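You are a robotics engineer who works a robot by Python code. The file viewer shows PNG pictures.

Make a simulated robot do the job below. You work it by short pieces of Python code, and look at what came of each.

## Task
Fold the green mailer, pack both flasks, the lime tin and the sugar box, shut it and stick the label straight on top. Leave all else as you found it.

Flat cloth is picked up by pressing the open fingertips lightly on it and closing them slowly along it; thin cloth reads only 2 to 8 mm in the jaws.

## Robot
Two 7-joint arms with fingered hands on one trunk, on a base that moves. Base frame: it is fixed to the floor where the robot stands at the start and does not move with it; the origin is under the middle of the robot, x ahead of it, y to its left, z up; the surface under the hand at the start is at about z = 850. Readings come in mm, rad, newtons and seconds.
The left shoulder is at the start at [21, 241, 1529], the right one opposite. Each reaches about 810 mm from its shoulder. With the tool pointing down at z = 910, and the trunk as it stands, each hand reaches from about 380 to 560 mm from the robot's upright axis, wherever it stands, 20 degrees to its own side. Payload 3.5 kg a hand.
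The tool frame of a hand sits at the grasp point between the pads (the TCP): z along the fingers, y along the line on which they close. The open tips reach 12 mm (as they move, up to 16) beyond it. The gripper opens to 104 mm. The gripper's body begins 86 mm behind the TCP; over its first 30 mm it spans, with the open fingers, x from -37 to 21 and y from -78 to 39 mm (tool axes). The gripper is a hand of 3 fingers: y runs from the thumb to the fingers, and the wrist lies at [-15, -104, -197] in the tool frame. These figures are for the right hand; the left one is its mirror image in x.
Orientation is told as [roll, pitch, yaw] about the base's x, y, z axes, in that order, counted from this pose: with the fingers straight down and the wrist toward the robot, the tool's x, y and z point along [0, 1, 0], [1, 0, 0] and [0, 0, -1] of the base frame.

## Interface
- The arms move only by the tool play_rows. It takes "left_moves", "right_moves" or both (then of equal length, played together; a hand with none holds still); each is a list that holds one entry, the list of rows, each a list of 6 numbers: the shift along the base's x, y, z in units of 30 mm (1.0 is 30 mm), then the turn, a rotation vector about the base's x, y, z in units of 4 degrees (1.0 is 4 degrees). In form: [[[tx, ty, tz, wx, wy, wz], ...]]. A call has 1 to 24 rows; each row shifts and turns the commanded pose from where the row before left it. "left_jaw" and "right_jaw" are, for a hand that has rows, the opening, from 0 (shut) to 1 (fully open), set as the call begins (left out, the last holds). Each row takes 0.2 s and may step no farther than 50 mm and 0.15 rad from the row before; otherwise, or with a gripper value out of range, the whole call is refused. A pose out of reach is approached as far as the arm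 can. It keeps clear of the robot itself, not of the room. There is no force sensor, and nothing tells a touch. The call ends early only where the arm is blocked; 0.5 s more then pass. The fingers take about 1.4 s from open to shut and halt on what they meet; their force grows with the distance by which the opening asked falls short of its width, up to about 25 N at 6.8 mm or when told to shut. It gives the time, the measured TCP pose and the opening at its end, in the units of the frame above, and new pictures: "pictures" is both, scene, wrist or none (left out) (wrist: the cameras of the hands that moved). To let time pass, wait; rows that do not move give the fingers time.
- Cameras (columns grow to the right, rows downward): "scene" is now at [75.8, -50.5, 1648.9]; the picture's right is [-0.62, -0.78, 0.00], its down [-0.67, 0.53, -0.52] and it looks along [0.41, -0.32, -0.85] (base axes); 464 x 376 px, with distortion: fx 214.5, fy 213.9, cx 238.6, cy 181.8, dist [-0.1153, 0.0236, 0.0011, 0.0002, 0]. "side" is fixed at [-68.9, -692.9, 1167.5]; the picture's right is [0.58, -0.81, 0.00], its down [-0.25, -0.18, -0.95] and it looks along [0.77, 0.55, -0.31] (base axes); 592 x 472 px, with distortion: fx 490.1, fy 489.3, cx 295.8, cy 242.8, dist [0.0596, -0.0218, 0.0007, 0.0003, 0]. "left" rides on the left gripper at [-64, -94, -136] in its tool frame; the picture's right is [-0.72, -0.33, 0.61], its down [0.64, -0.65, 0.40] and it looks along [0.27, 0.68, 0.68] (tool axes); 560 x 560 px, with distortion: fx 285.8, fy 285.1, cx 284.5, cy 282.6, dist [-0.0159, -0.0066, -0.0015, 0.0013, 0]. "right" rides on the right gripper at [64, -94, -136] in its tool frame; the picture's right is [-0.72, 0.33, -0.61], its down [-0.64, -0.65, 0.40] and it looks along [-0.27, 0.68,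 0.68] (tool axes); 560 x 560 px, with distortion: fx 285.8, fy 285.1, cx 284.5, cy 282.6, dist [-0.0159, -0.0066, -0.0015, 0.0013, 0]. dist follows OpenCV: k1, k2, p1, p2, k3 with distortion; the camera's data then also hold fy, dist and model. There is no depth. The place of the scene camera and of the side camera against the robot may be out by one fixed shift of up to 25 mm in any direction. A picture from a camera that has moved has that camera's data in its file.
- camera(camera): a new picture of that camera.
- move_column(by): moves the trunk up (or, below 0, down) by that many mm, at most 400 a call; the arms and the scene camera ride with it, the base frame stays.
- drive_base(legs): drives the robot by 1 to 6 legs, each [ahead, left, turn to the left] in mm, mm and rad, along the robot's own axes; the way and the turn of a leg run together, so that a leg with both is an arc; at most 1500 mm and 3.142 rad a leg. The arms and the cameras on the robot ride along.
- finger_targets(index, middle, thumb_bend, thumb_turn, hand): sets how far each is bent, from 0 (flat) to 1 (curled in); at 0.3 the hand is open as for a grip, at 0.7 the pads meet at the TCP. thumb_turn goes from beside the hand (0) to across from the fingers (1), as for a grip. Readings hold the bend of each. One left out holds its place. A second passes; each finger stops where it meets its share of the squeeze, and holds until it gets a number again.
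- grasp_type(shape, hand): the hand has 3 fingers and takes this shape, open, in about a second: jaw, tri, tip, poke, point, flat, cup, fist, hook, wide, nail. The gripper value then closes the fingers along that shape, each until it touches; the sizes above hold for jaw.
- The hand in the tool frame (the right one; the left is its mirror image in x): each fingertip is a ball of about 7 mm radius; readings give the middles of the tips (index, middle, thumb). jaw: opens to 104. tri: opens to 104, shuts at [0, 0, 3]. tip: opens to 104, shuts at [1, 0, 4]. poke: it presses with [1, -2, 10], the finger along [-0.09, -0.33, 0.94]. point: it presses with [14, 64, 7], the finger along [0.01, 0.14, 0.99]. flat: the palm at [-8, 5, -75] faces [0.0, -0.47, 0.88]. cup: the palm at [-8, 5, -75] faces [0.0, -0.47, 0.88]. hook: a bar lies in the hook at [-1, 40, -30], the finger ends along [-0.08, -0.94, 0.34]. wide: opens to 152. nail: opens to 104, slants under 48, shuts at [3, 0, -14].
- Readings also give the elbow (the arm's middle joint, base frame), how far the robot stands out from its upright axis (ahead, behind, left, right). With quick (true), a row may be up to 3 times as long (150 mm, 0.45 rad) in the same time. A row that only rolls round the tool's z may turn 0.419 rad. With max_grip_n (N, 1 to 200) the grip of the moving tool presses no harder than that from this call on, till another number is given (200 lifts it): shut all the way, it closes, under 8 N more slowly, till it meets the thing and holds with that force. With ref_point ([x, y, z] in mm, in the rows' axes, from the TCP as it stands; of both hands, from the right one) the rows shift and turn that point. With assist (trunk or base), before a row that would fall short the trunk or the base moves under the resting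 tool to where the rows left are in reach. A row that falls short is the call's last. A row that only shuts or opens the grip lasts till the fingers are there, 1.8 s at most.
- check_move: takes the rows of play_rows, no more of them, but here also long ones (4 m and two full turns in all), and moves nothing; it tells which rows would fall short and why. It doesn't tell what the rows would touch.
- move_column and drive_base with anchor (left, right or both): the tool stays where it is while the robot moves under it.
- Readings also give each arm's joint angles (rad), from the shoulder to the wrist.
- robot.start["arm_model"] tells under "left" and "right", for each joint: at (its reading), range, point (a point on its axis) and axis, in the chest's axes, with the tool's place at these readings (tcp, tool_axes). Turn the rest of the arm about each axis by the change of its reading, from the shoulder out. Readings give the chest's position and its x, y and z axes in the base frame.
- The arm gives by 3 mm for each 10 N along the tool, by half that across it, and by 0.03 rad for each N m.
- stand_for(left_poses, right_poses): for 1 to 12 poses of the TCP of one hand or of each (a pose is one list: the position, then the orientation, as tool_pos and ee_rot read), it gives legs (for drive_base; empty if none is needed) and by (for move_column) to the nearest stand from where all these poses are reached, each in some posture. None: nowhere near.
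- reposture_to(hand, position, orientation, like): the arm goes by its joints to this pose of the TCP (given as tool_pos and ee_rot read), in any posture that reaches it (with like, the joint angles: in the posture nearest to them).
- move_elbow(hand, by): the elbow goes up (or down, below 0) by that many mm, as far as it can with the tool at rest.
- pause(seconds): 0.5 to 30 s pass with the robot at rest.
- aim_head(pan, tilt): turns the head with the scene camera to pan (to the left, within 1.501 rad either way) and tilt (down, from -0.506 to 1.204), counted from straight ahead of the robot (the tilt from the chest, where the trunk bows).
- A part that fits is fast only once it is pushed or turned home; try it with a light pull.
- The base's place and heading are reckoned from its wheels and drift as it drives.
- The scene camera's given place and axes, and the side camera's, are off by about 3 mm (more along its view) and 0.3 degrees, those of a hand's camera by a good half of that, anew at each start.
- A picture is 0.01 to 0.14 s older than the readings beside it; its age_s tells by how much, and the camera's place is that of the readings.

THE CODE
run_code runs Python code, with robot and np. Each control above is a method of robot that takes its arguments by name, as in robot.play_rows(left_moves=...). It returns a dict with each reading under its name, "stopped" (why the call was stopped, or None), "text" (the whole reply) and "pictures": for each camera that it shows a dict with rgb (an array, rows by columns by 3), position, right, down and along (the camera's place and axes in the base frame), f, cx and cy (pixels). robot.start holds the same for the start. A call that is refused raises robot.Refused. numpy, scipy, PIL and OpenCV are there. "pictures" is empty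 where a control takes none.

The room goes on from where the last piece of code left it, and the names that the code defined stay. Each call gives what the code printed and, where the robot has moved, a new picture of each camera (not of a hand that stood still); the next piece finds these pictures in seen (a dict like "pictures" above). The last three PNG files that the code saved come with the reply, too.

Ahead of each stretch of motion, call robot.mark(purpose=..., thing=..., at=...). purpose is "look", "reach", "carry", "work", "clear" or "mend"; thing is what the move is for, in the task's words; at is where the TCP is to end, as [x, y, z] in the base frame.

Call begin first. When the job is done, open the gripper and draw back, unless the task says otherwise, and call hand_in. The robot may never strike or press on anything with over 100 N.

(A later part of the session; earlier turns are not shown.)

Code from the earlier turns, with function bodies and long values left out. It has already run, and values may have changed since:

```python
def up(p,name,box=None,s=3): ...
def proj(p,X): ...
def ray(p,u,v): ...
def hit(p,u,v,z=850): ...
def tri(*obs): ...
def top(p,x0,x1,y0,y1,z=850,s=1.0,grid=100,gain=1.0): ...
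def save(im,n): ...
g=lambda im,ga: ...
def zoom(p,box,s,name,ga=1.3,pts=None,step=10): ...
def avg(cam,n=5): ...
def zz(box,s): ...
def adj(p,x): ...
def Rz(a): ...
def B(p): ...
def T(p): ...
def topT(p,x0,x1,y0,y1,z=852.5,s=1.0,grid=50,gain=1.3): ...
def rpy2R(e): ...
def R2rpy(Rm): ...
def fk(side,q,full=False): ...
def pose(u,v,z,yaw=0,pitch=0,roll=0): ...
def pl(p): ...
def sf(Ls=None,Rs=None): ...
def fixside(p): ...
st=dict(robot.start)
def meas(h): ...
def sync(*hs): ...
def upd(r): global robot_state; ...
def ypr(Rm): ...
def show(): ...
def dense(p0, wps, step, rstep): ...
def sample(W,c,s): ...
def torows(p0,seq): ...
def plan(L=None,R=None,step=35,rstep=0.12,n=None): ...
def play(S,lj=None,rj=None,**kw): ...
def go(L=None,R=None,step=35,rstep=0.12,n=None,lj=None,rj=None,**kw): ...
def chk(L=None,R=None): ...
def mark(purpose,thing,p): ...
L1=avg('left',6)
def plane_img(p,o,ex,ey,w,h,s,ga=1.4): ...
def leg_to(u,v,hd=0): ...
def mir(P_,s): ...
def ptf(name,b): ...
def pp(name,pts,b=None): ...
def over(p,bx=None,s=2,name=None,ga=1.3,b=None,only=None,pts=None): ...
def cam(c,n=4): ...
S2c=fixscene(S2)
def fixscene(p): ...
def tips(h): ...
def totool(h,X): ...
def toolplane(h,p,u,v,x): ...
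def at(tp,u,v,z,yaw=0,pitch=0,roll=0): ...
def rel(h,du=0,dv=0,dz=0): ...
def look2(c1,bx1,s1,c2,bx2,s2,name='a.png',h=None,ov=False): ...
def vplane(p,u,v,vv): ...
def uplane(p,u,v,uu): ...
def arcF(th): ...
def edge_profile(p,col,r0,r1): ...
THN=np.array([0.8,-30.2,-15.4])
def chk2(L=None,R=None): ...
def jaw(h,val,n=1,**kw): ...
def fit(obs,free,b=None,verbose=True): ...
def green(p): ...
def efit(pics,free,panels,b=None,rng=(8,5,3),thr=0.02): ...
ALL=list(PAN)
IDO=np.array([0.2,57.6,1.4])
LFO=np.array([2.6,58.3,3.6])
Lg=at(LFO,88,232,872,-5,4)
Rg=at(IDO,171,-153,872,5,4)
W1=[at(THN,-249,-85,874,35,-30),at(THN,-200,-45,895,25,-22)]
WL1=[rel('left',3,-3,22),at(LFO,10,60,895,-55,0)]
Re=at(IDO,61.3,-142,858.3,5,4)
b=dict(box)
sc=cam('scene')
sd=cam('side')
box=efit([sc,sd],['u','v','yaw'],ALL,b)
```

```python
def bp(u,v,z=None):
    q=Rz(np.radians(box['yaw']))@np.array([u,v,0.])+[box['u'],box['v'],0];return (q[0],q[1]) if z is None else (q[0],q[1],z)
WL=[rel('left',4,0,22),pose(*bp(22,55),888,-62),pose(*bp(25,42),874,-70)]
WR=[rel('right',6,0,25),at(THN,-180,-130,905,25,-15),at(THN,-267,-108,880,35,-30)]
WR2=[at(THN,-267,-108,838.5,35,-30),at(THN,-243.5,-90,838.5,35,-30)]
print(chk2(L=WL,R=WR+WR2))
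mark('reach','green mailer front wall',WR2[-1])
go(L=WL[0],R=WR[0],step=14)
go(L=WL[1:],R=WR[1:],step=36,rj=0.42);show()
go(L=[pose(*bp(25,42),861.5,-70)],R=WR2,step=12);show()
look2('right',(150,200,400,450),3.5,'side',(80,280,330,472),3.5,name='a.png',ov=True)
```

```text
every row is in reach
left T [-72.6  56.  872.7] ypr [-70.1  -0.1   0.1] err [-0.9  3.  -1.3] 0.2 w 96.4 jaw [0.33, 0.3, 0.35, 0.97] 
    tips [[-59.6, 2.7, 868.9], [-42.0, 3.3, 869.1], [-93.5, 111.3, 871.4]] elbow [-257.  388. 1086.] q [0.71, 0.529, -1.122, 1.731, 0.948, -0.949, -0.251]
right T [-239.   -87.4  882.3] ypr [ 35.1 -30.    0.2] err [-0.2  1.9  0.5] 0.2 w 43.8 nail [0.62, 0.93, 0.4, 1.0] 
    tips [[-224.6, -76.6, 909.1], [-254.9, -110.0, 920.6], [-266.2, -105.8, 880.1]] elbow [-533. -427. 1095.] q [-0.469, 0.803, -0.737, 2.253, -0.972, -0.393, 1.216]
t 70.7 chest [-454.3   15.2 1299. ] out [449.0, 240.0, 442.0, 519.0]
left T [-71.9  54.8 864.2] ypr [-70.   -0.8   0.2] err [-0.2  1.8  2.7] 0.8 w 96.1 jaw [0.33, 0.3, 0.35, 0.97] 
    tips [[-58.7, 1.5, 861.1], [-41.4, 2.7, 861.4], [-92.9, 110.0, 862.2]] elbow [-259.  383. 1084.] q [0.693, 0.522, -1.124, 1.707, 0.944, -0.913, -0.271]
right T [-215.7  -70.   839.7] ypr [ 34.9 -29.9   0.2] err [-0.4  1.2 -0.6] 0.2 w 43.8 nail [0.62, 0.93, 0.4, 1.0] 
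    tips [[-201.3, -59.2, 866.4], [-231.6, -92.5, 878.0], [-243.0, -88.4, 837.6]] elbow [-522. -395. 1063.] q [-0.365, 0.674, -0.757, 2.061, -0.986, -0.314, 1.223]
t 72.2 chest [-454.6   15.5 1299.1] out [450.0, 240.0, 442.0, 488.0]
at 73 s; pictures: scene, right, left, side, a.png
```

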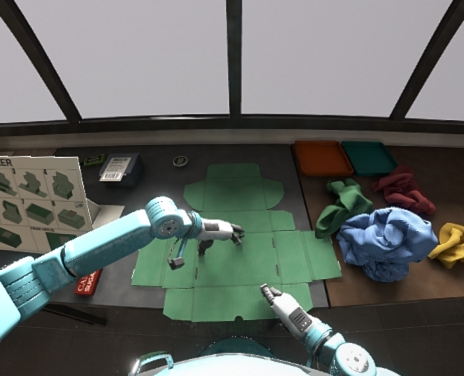

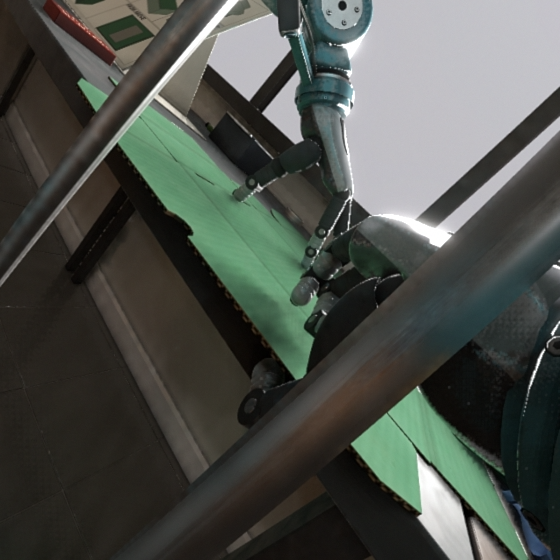

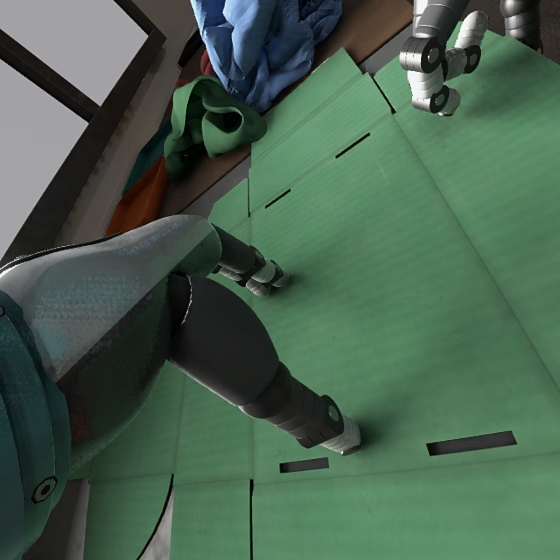

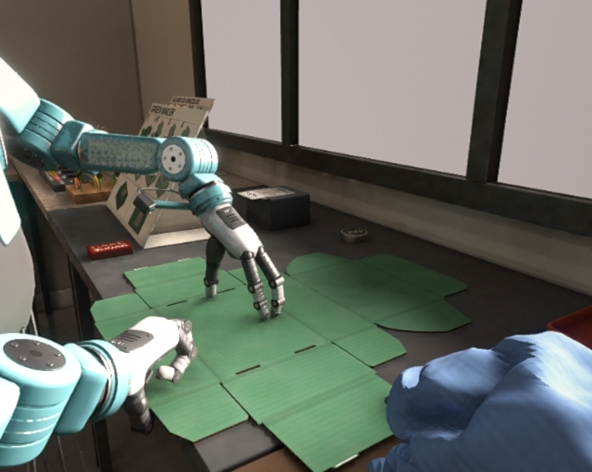

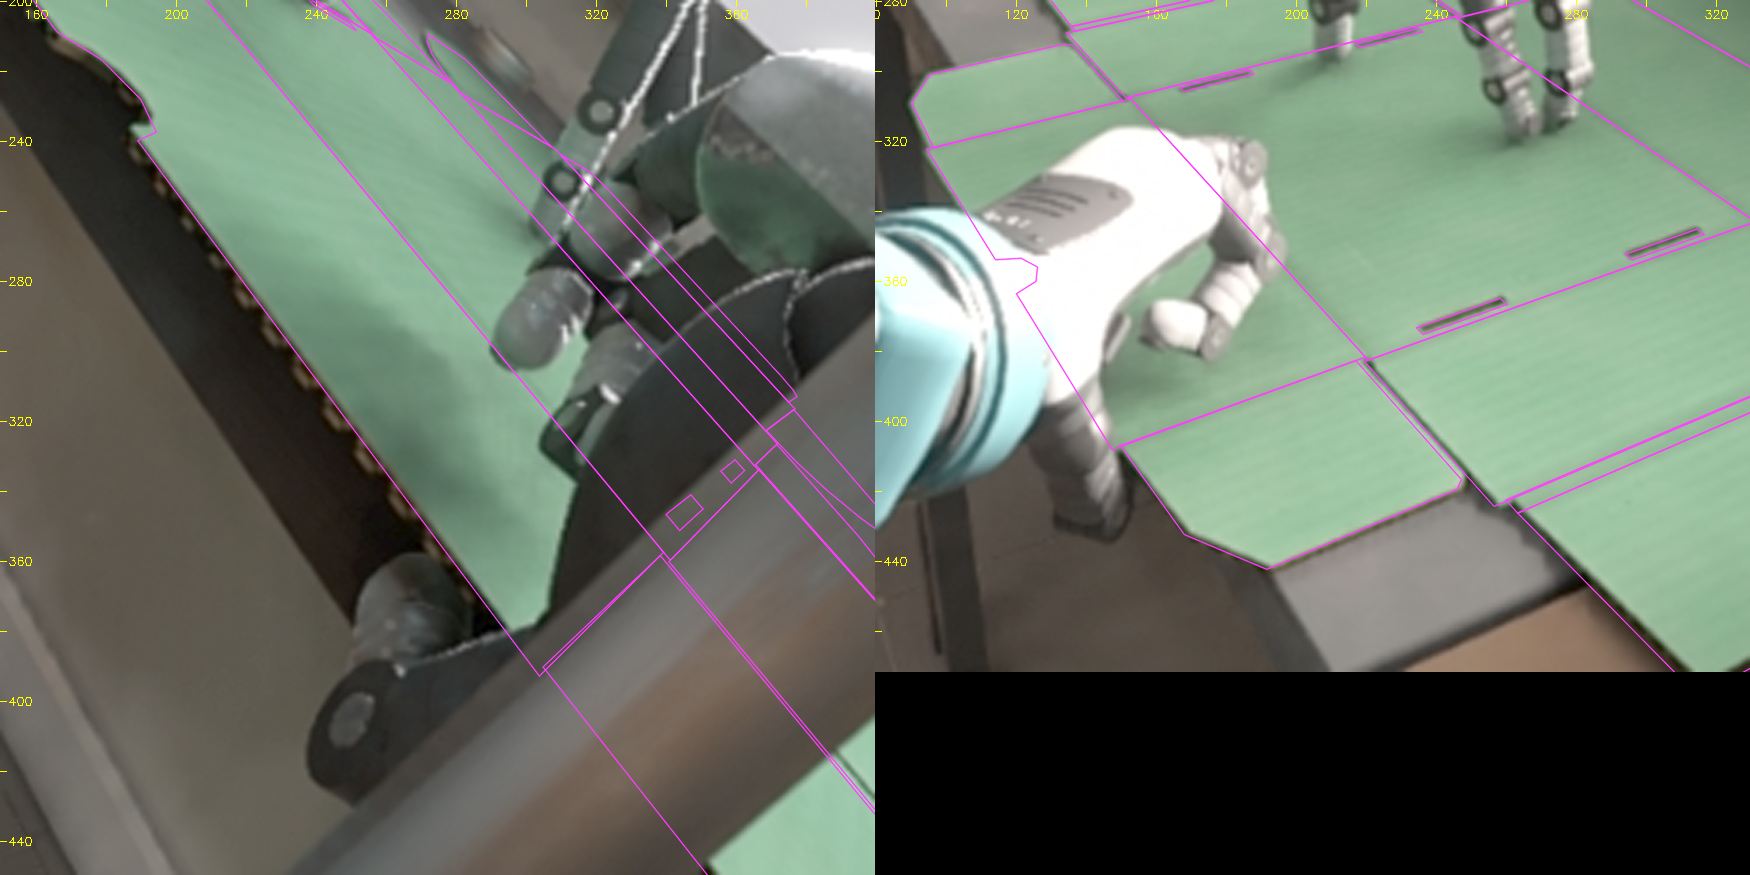

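```python
sc=cam('scene',6)
a=topT(S2c,-200,280,-620,-150,870,1.6);b=topT(sc,-200,280,-620,-150,870,1.6)
c=topT(L1,-200,280,-620,-150,870,1.6)
save(np.hstack([c,b]),'a.png')
```

```text
at 75 s; pictures: a.png
```

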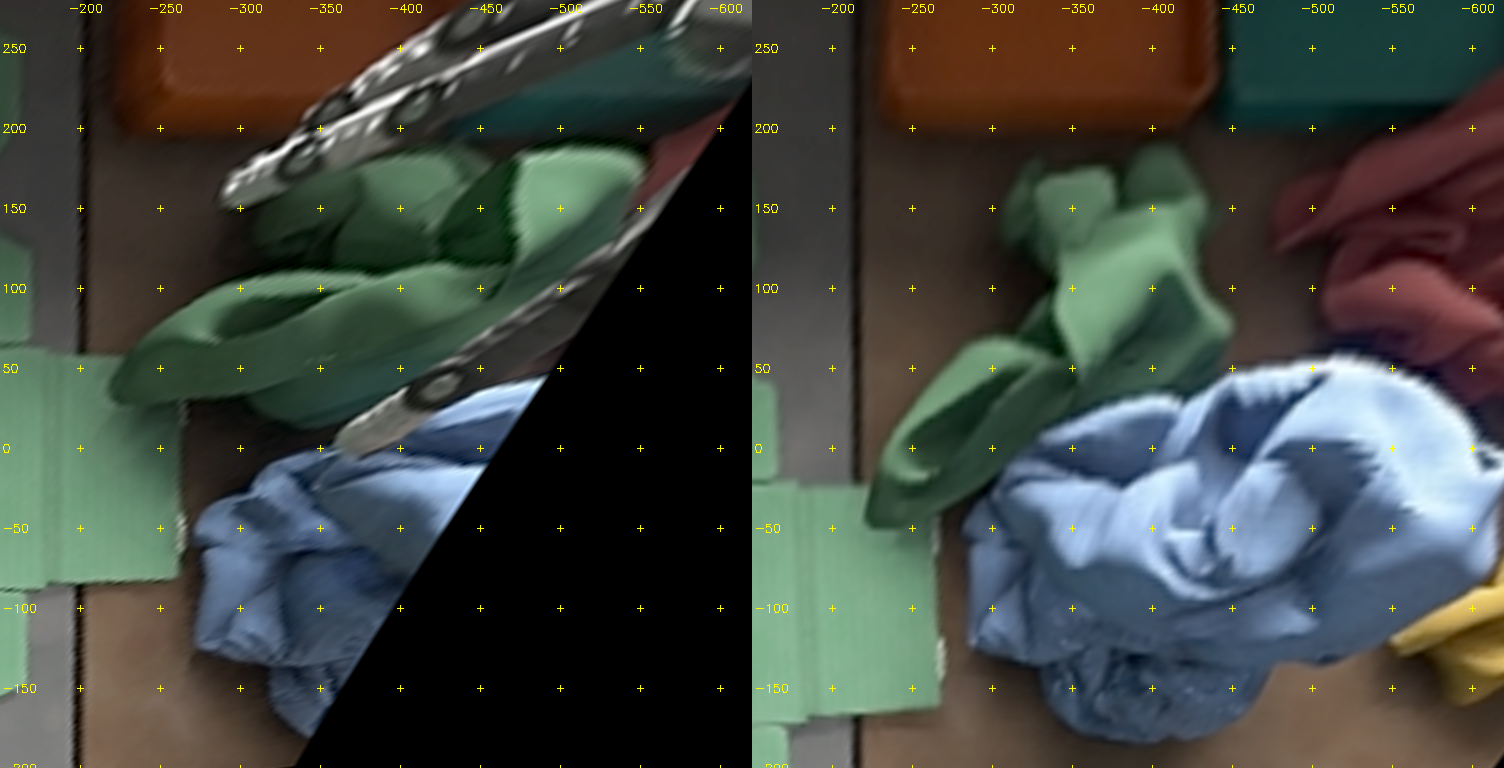

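```python
THB=THN+np.array([0,4.4,0.9])   # middle of the thumb's ball
def frontarc(th,r,v,yaw,pitch,d=9):
    t=np.radians(th);return at(THB,*bp(-76.7-r*np.cos(t)-d*np.sin(t),v,851.5+r*np.sin(t)-d*np.cos(t)),yaw,pitch)
ths=[0,10,20,30,40,50,60,70,80,90,100,108]
W=[frontarc(t,np.interp(t,[0,30,70],[70,69,64]),np.interp(t,[0,15,60],[-95,-90,-70]),np.interp(t,[0,20,90],[35,32,20]),np.interp(t,[0,20,90],[-30,-28,-10])) for t in ths]
mark('work','green mailer front wall',W[-1])
go(R=W,step=11,rstep=0.08);show()
b=dict(box);b['front']=108
sd=cam('side');over(sd,(60,200,400,472),4,'a.png',b=b,only=['base','front','earFL','earFR'])
go(R=[frontarc(t,64,-70,20,-10) for t in (100,90,80,72)],step=10);show()
sd=cam('side');sc=cam('scene');ll=cam('left')
b['front']=85;over(sd,(60,200,400,472),4,'b.png',b=b,only=['base','front','earFL','earFR'])
```

```text
left T [-69.5  53.7 863.9] ypr [-70.   -0.5   0.4] err [2.1 0.7 2.4] 0.7 w 96.4 jaw [0.32, 0.29, 0.33, 0.97] 
    tips [[-55.1, -2.9, 861.6], [-38.9, 0.9, 861.8], [-91.3, 106.6, 859.8]] elbow [-259.  382. 1083.] q [0.7, 0.518, -1.124, 1.703, 0.942, -0.92, -0.271]
right T [-134.5  -52.6  905.8] ypr [20.1 -9.9  0.1] err [-1.9  0.   0.5] 0.2 w 43.9 nail [0.62, 0.93, 0.4, 1.0] 
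    tips [[-110.2, -43.1, 924.7], [-141.9, -65.2, 950.7], [-164.4, -62.9, 915.1]] elbow [-399. -348. 1020.] q [0.129, 0.487, -0.899, 2.257, -0.155, -1.248, 0.709]
t 77.6 chest [-454.5   14.9 1299.1] out [452.0, 240.0, 440.0, 434.0]
left T [-71.1  53.5 862.6] ypr [-69.8  -1.2   0.3] err [0.5 0.5 1.1] 1.3 w 94.1 jaw [0.32, 0.3, 0.36, 0.98] 
    tips [[-56.5, -3.1, 861.0], [-40.6, 1.3, 859.3], [-91.0, 108.6, 860.2]] elbow [-257.  382. 1081.] q [0.693, 0.522, -1.122, 1.709, 0.941, -0.911, -0.269]
right T [-172.3  -54.1  900.7] ypr [ 19.9 -10.    0. ] err [-0.2 -0.4  0.9] 0.1 w 43.9 nail [0.62, 0.93, 0.41, 1.0] 
    tips [[-148.1, -44.7, 919.7], [-179.9, -66.6, 945.6], [-201.7, -63.5, 910.2]] elbow [-429. -358. 1026.] q [0.03, 0.529, -0.948, 2.33, -0.274, -1.243, 0.761]
t 79.5 chest [-454.2   15.4 1298.8] out [451.0, 240.0, 441.0, 444.0]
at 80 s; pictures: scene, right, left, side, a.png, b.png
```

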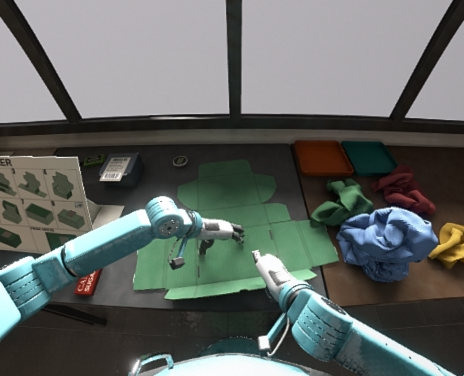

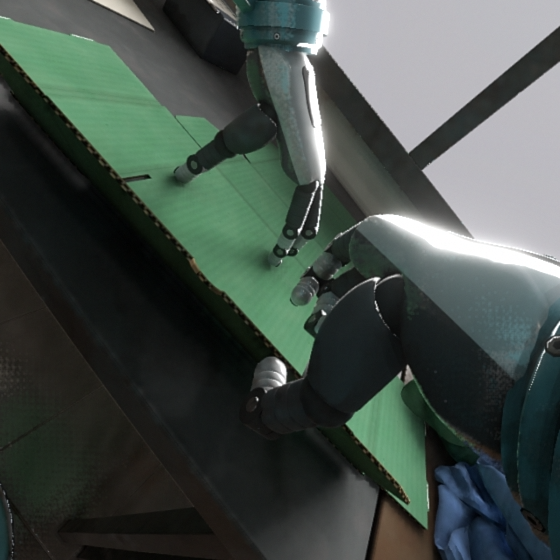

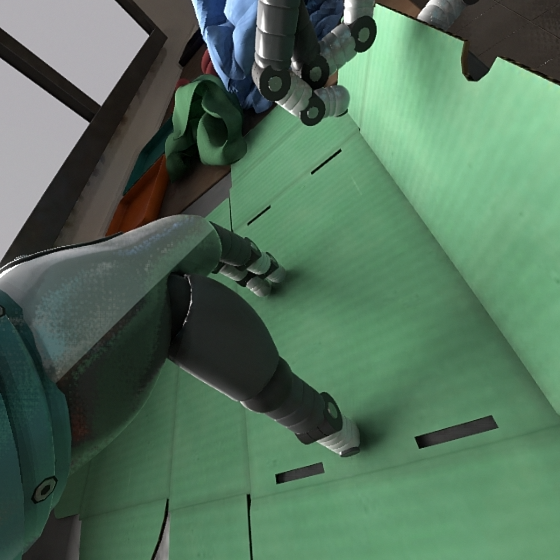

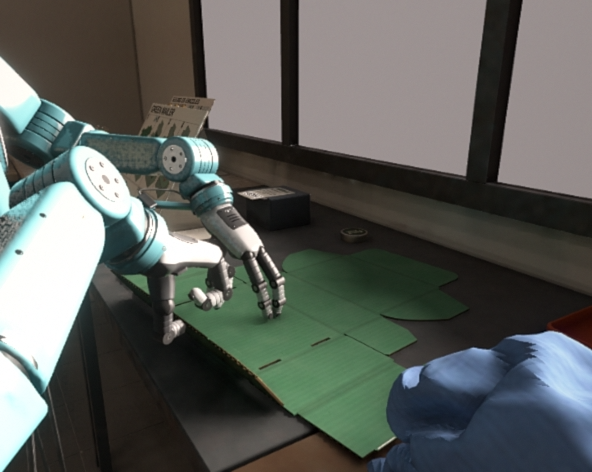

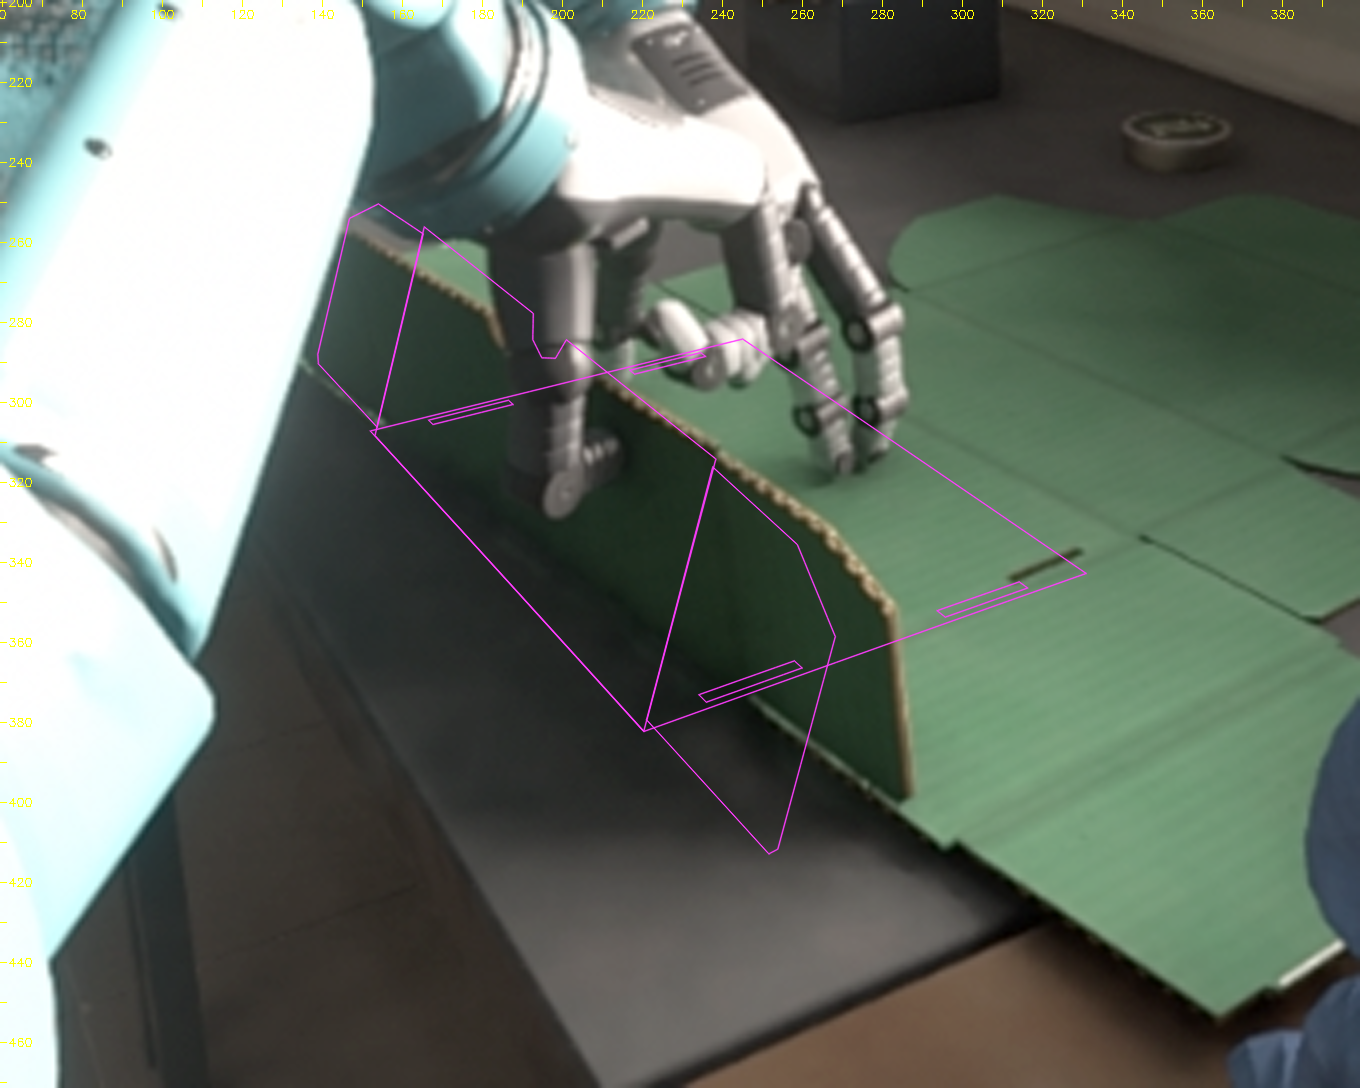

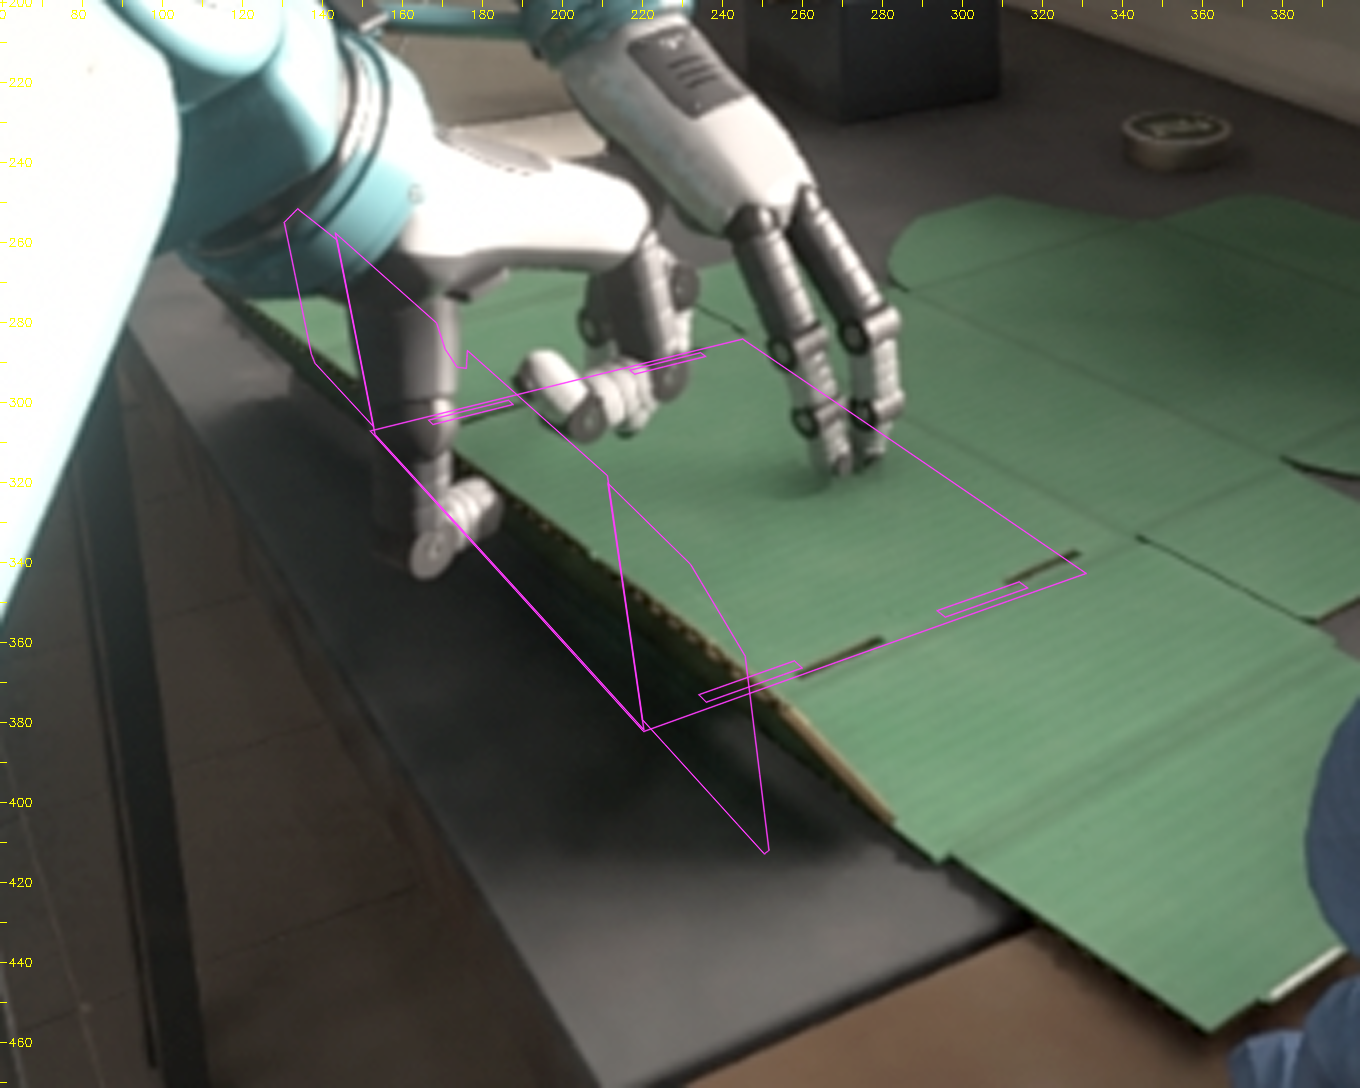

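```python
b=dict(box);b.update(u=-85,v=12,yaw=9,front=60)
FL=['base','back','lid','flap','wingL','wingR','earBL','earBR','outL','outR','inL','inR']
b=efit([sc,sd],['u','v','yaw'],FL,b,rng=(12,8,5,3))
rr=cam('right');ll=cam('left')
for f0 in (50,60,70):
    b['front']=f0;b2=efit([sc,sd,ll,rr],['front'],['front','earFL','earFR'],b,rng=(12,8,5,3))
b['front']=60
box=b
over(sc,(120,150,350,330),5,'a.png');over(ll,(200,0,560,560),2,'b.png');over(rr,(0,0,450,560),2,'c.png')
```

```text
{'u': np.float64(-81.1), 'v': np.float64(8.9), 'yaw': np.float64(7.9)} n [229, 198] med 0.5
{'front': np.float64(53.1)} n [46, 74, 10, 52] med 1.03
{'front': np.float64(53.1)} n [46, 74, 11, 52] med 1.02
{'front': np.float64(74.5)} n [22, 39, 7, 23] med 1.3
at 80 s; pictures: a.png, b.png, c.png
```

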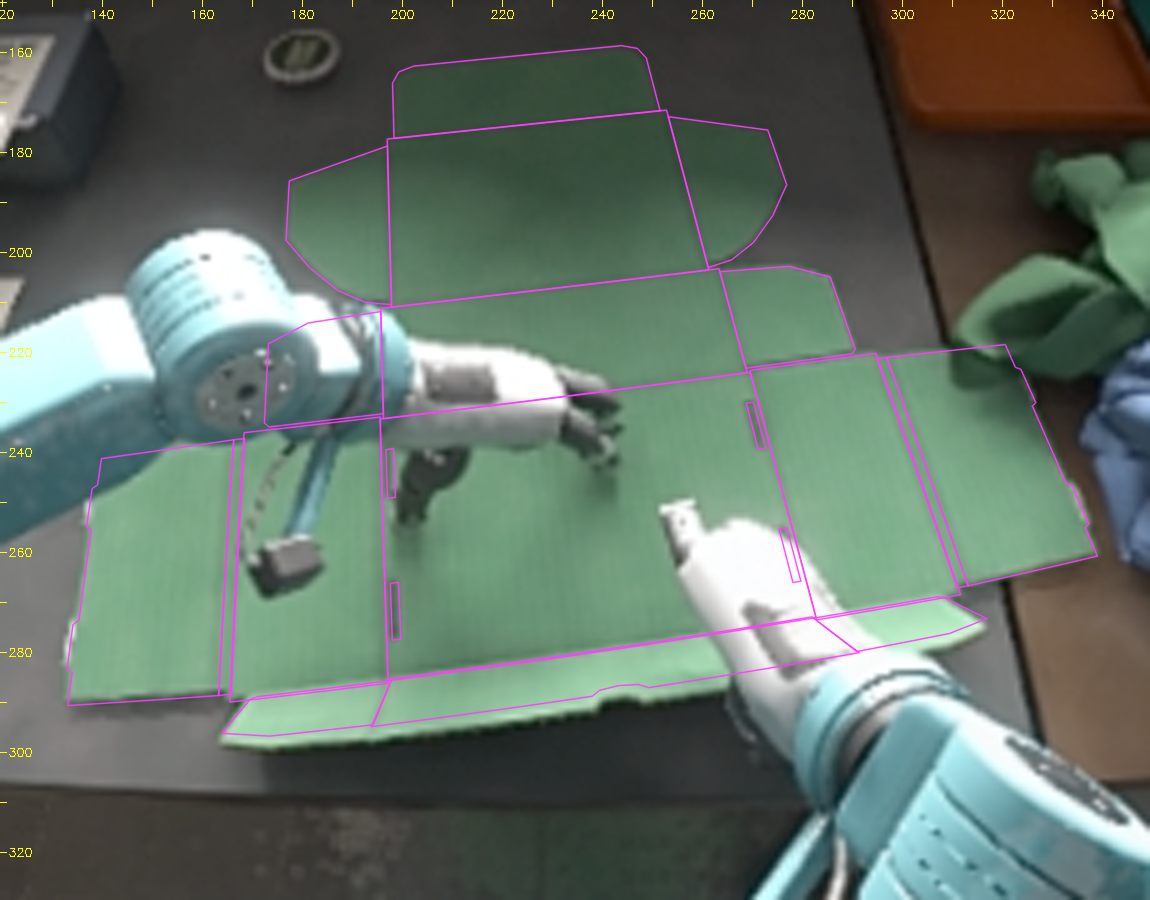

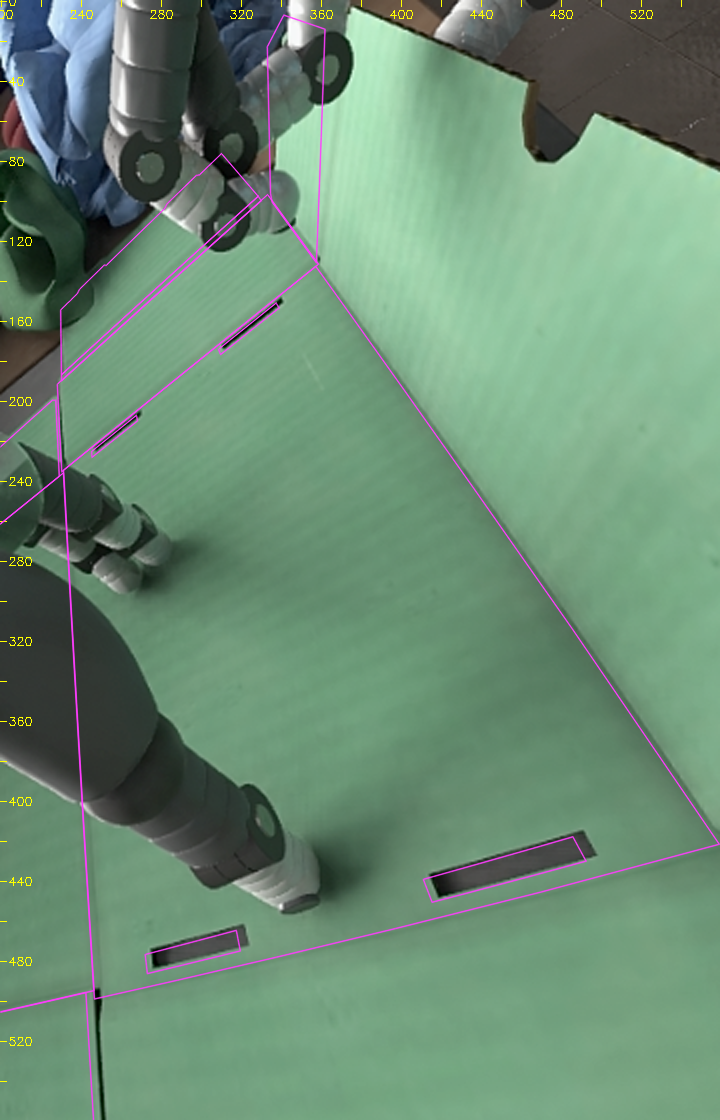

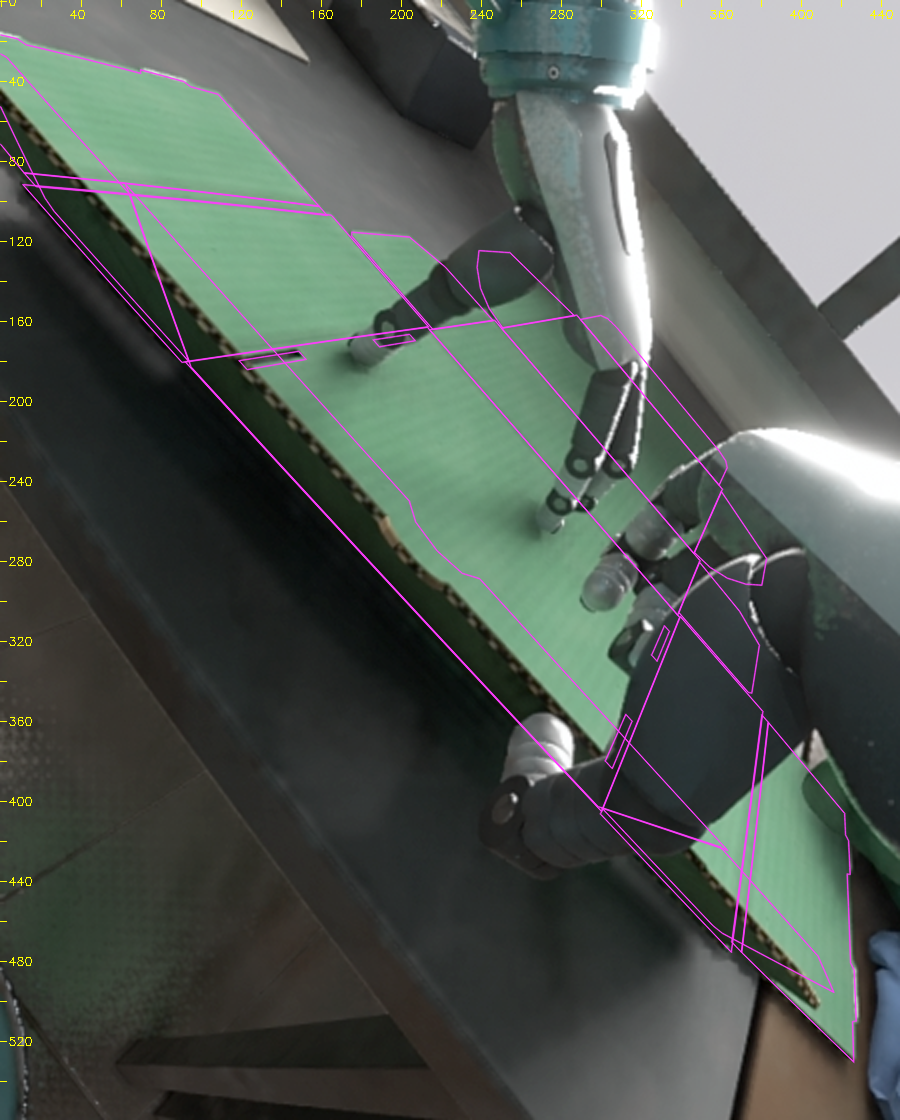

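```python
box['front']=53
Y=box['yaw']
mark('work','green mailer front wall',frontarc(35,70,-35,20+Y,-15))
go(R=[frontarc(42,82,-55,22,-12),frontarc(33,71,-35,20+Y,-15)],step=12);show()
sd=cam('side');sc=cam('scene');ll=cam('left');rr=cam('right')
for f0 in (38,45,52):
    b=dict(box);b['front']=f0;b2=efit([sc,sd,ll,rr],['front'],['front','earFL','earFR'],b,rng=(12,8,5,3))
over(sd,(60,200,400,472),4,'a.png',b=b2,only=['base','front','earFL','earFR'])
```

```text
left T [-71.4  53.7 862.9] ypr [-69.8  -1.2   0.3] err [0.2 0.7 1.4] 1.3 w 101.4 jaw [0.32, 0.3, 0.3, 0.97] 
    tips [[-56.8, -2.9, 861.3], [-41.3, 2.9, 859.9], [-91.7, 108.2, 860.1]] elbow [-257.  382. 1081.] q [0.693, 0.524, -1.122, 1.709, 0.942, -0.911, -0.269]
right T [-190.9  -32.7  876.6] ypr [ 27.8 -14.8  -0.2] err [-0.6 -0.3  1.3] 0.3 w 44.0 nail [0.62, 0.93, 0.4, 1.0] 
    tips [[-169.7, -20.8, 897.7], [-200.1, -47.8, 920.4], [-220.6, -45.8, 883.9]] elbow [-443. -365. 1030.] q [-0.023, 0.565, -1.014, 2.25, -0.38, -1.004, 0.773]
t 81.1 chest [-454.4   15.5 1298.8] out [450.0, 240.0, 442.0, 453.0]
{'front': np.float64(38.8)} n [47, 37, 8, 85] med 1.22
{'front': np.float64(38.8)} n [47, 37, 8, 85] med 1.21
{'front': np.float64(50.9)} n [14, 18, 8, 42] med 1.53
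at 81 s; pictures: scene, right, side, a.png
```

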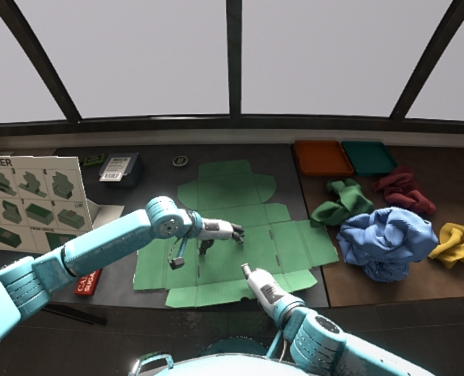

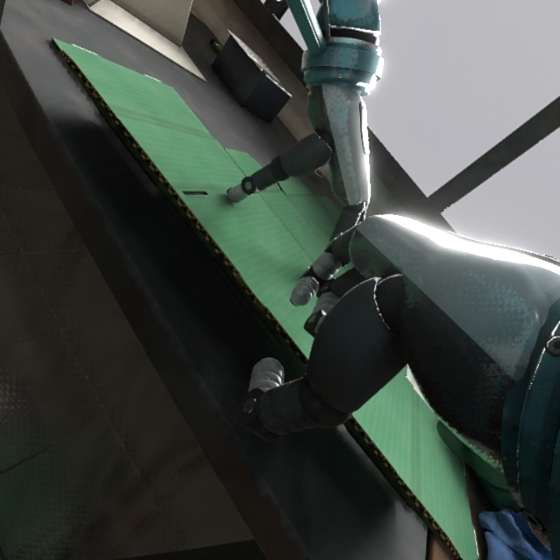

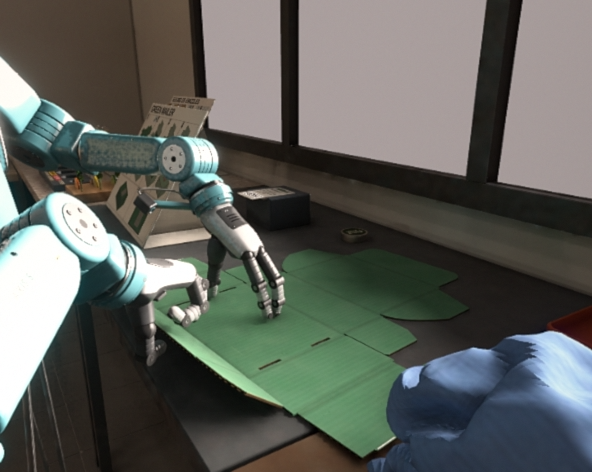

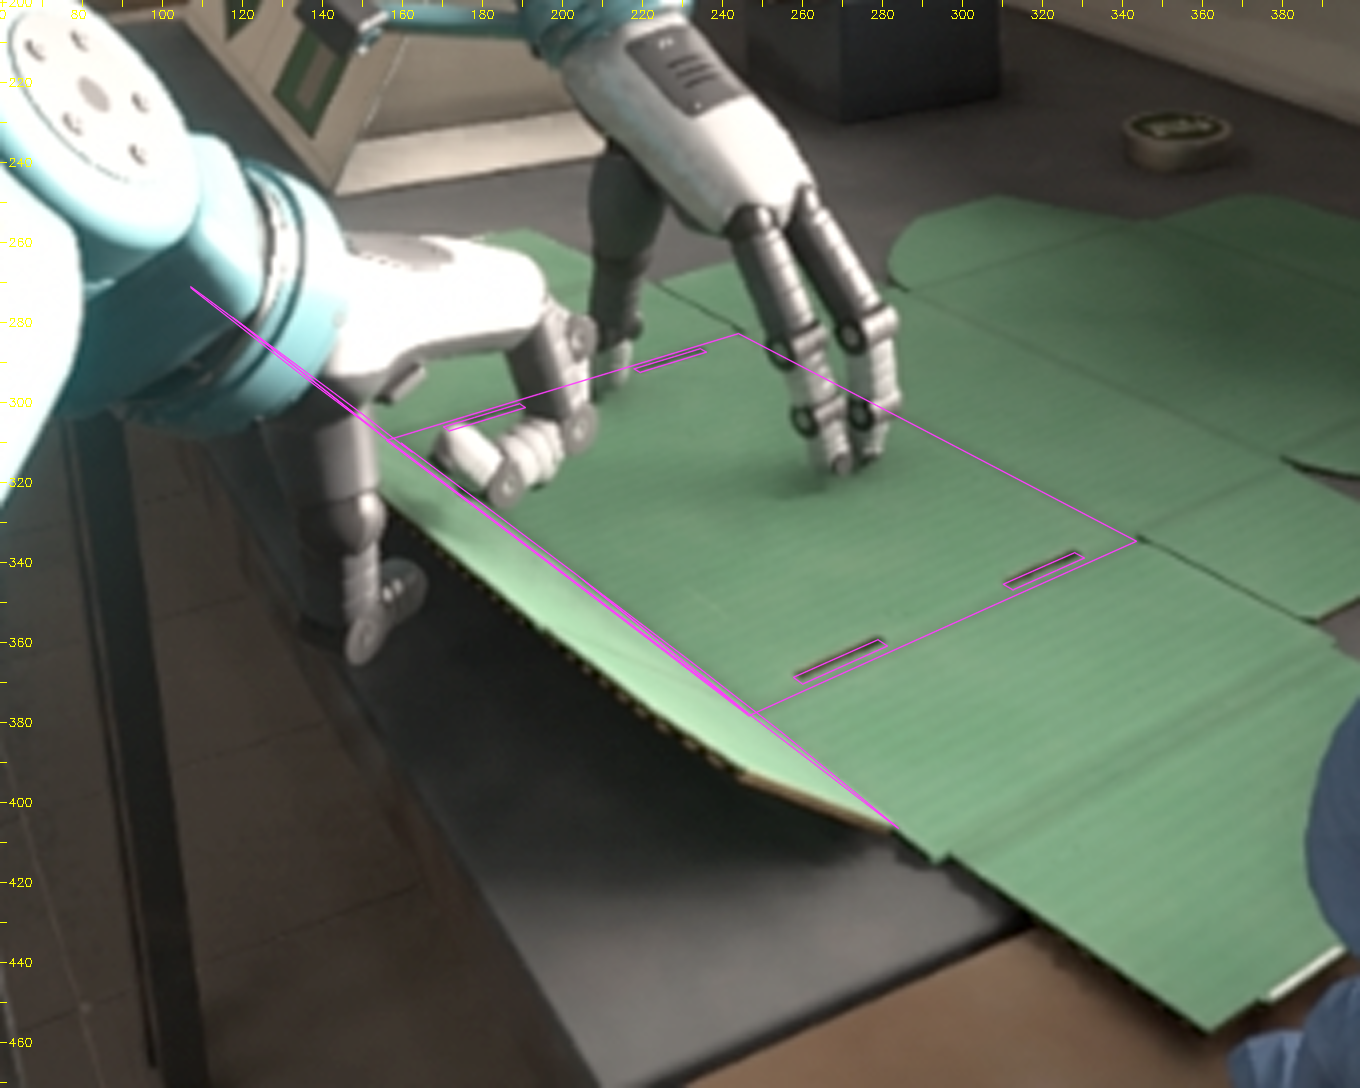

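```python
box['front']=38
Lh=pose(*bp(50,52),860,-80+Y)
mark('work','green mailer front wall',frontarc(150,66,-45,5+Y,0))
go(L=[rel('left',0,0,10),pose(*bp(50,52),871,-80+Y),Lh],step=14);show()
ths=[40,50,60,70,80,90,100,110,120,130,140,150]
W=[frontarc(t,68,np.interp(t,[40,100],[-35,-48]),np.interp(t,[40,110],[20,5])+Y,np.interp(t,[40,110],[-15,0])) for t in ths]
go(R=W,step=12,rstep=0.08);show()
b=dict(box);b['front']=150
sd=cam('side');sc=cam('scene');ll=cam('left');rr=cam('right')
b=efit([sc,sd],['u','v','yaw'],FL,b,rng=(12,8,5,3))
b=efit([sc,sd,rr],['front'],['front','earFL','earFR'],b,rng=(12,8,5,3))
over(sd,(60,200,400,472),4,'a.png',b=b,only=['base','front','earFL','earFR'])
box=b
```

```text
left T [-39.3  69.5 863.6] ypr [-71.9  -0.9   0.2] err [-0.6  2.3  3.6] 0.9 w 101.0 jaw [0.32, 0.31, 0.3, 0.97] 
    tips [[-26.8, 12.5, 861.7], [-11.0, 17.7, 860.2], [-57.6, 124.8, 861.1]] elbow [-245.  380. 1093.] q [0.756, 0.506, -1.107, 1.569, 1.096, -0.908, -0.45]
right T [-191.3  -32.6  876.6] ypr [ 27.8 -14.8  -0.1] err [-0.9 -0.2  1.3] 0.2 w 44.0 nail [0.62, 0.93, 0.4, 1.0] 
    tips [[-170.1, -20.8, 897.7], [-200.4, -47.8, 920.4], [-220.9, -45.8, 883.9]] elbow [-443. -365. 1030.] q [-0.023, 0.565, -1.014, 2.25, -0.379, -1.002, 0.775]
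t 82.6 chest [-455.    16.7 1299.1] out [480.0, 240.0, 440.0, 453.0]
left T [-37.8  68.1 864.2] ypr [-71.8  -1.1   0.5] err [0.9 0.9 4.2] 1.3 w 94.9 jaw [0.32, 0.3, 0.35, 0.97] 
    tips [[-25.2, 11.0, 862.5], [-8.8, 15.6, 861.4], [-56.3, 124.3, 862.1]] elbow [-248.  377. 1092.] q [0.752, 0.504, -1.107, 1.564, 1.096, -0.901, -0.454]
right T [-72.9 -36.9 881.3] ypr [13.1  0.3  0.1] err [-1.6 -0.1  2.5] 0.3 w 44.1 nail [0.62, 0.92, 0.4, 1.0] 
    tips [[-44.8, -29.8, 895.4], [-73.2, -46.5, 927.9], [-102.4, -44.0, 897.3]] elbow [-342. -285. 1017.] q [0.325, 0.276, -0.836, 1.937, -0.005, -1.388, 0.674]
t 85.5 chest [-455.    16.5 1298.9] out [481.0, 240.0, 439.0, 369.0]
{'u': np.float64(-62.6), 'v': np.float64(4.3), 'yaw': np.float64(14.1)} n [314, 173] med 0.53
{'front': np.float64(133.2)} n [63, 46, 29] med 0.49
at 86 s; pictures: scene, right, left, side, a.png
```

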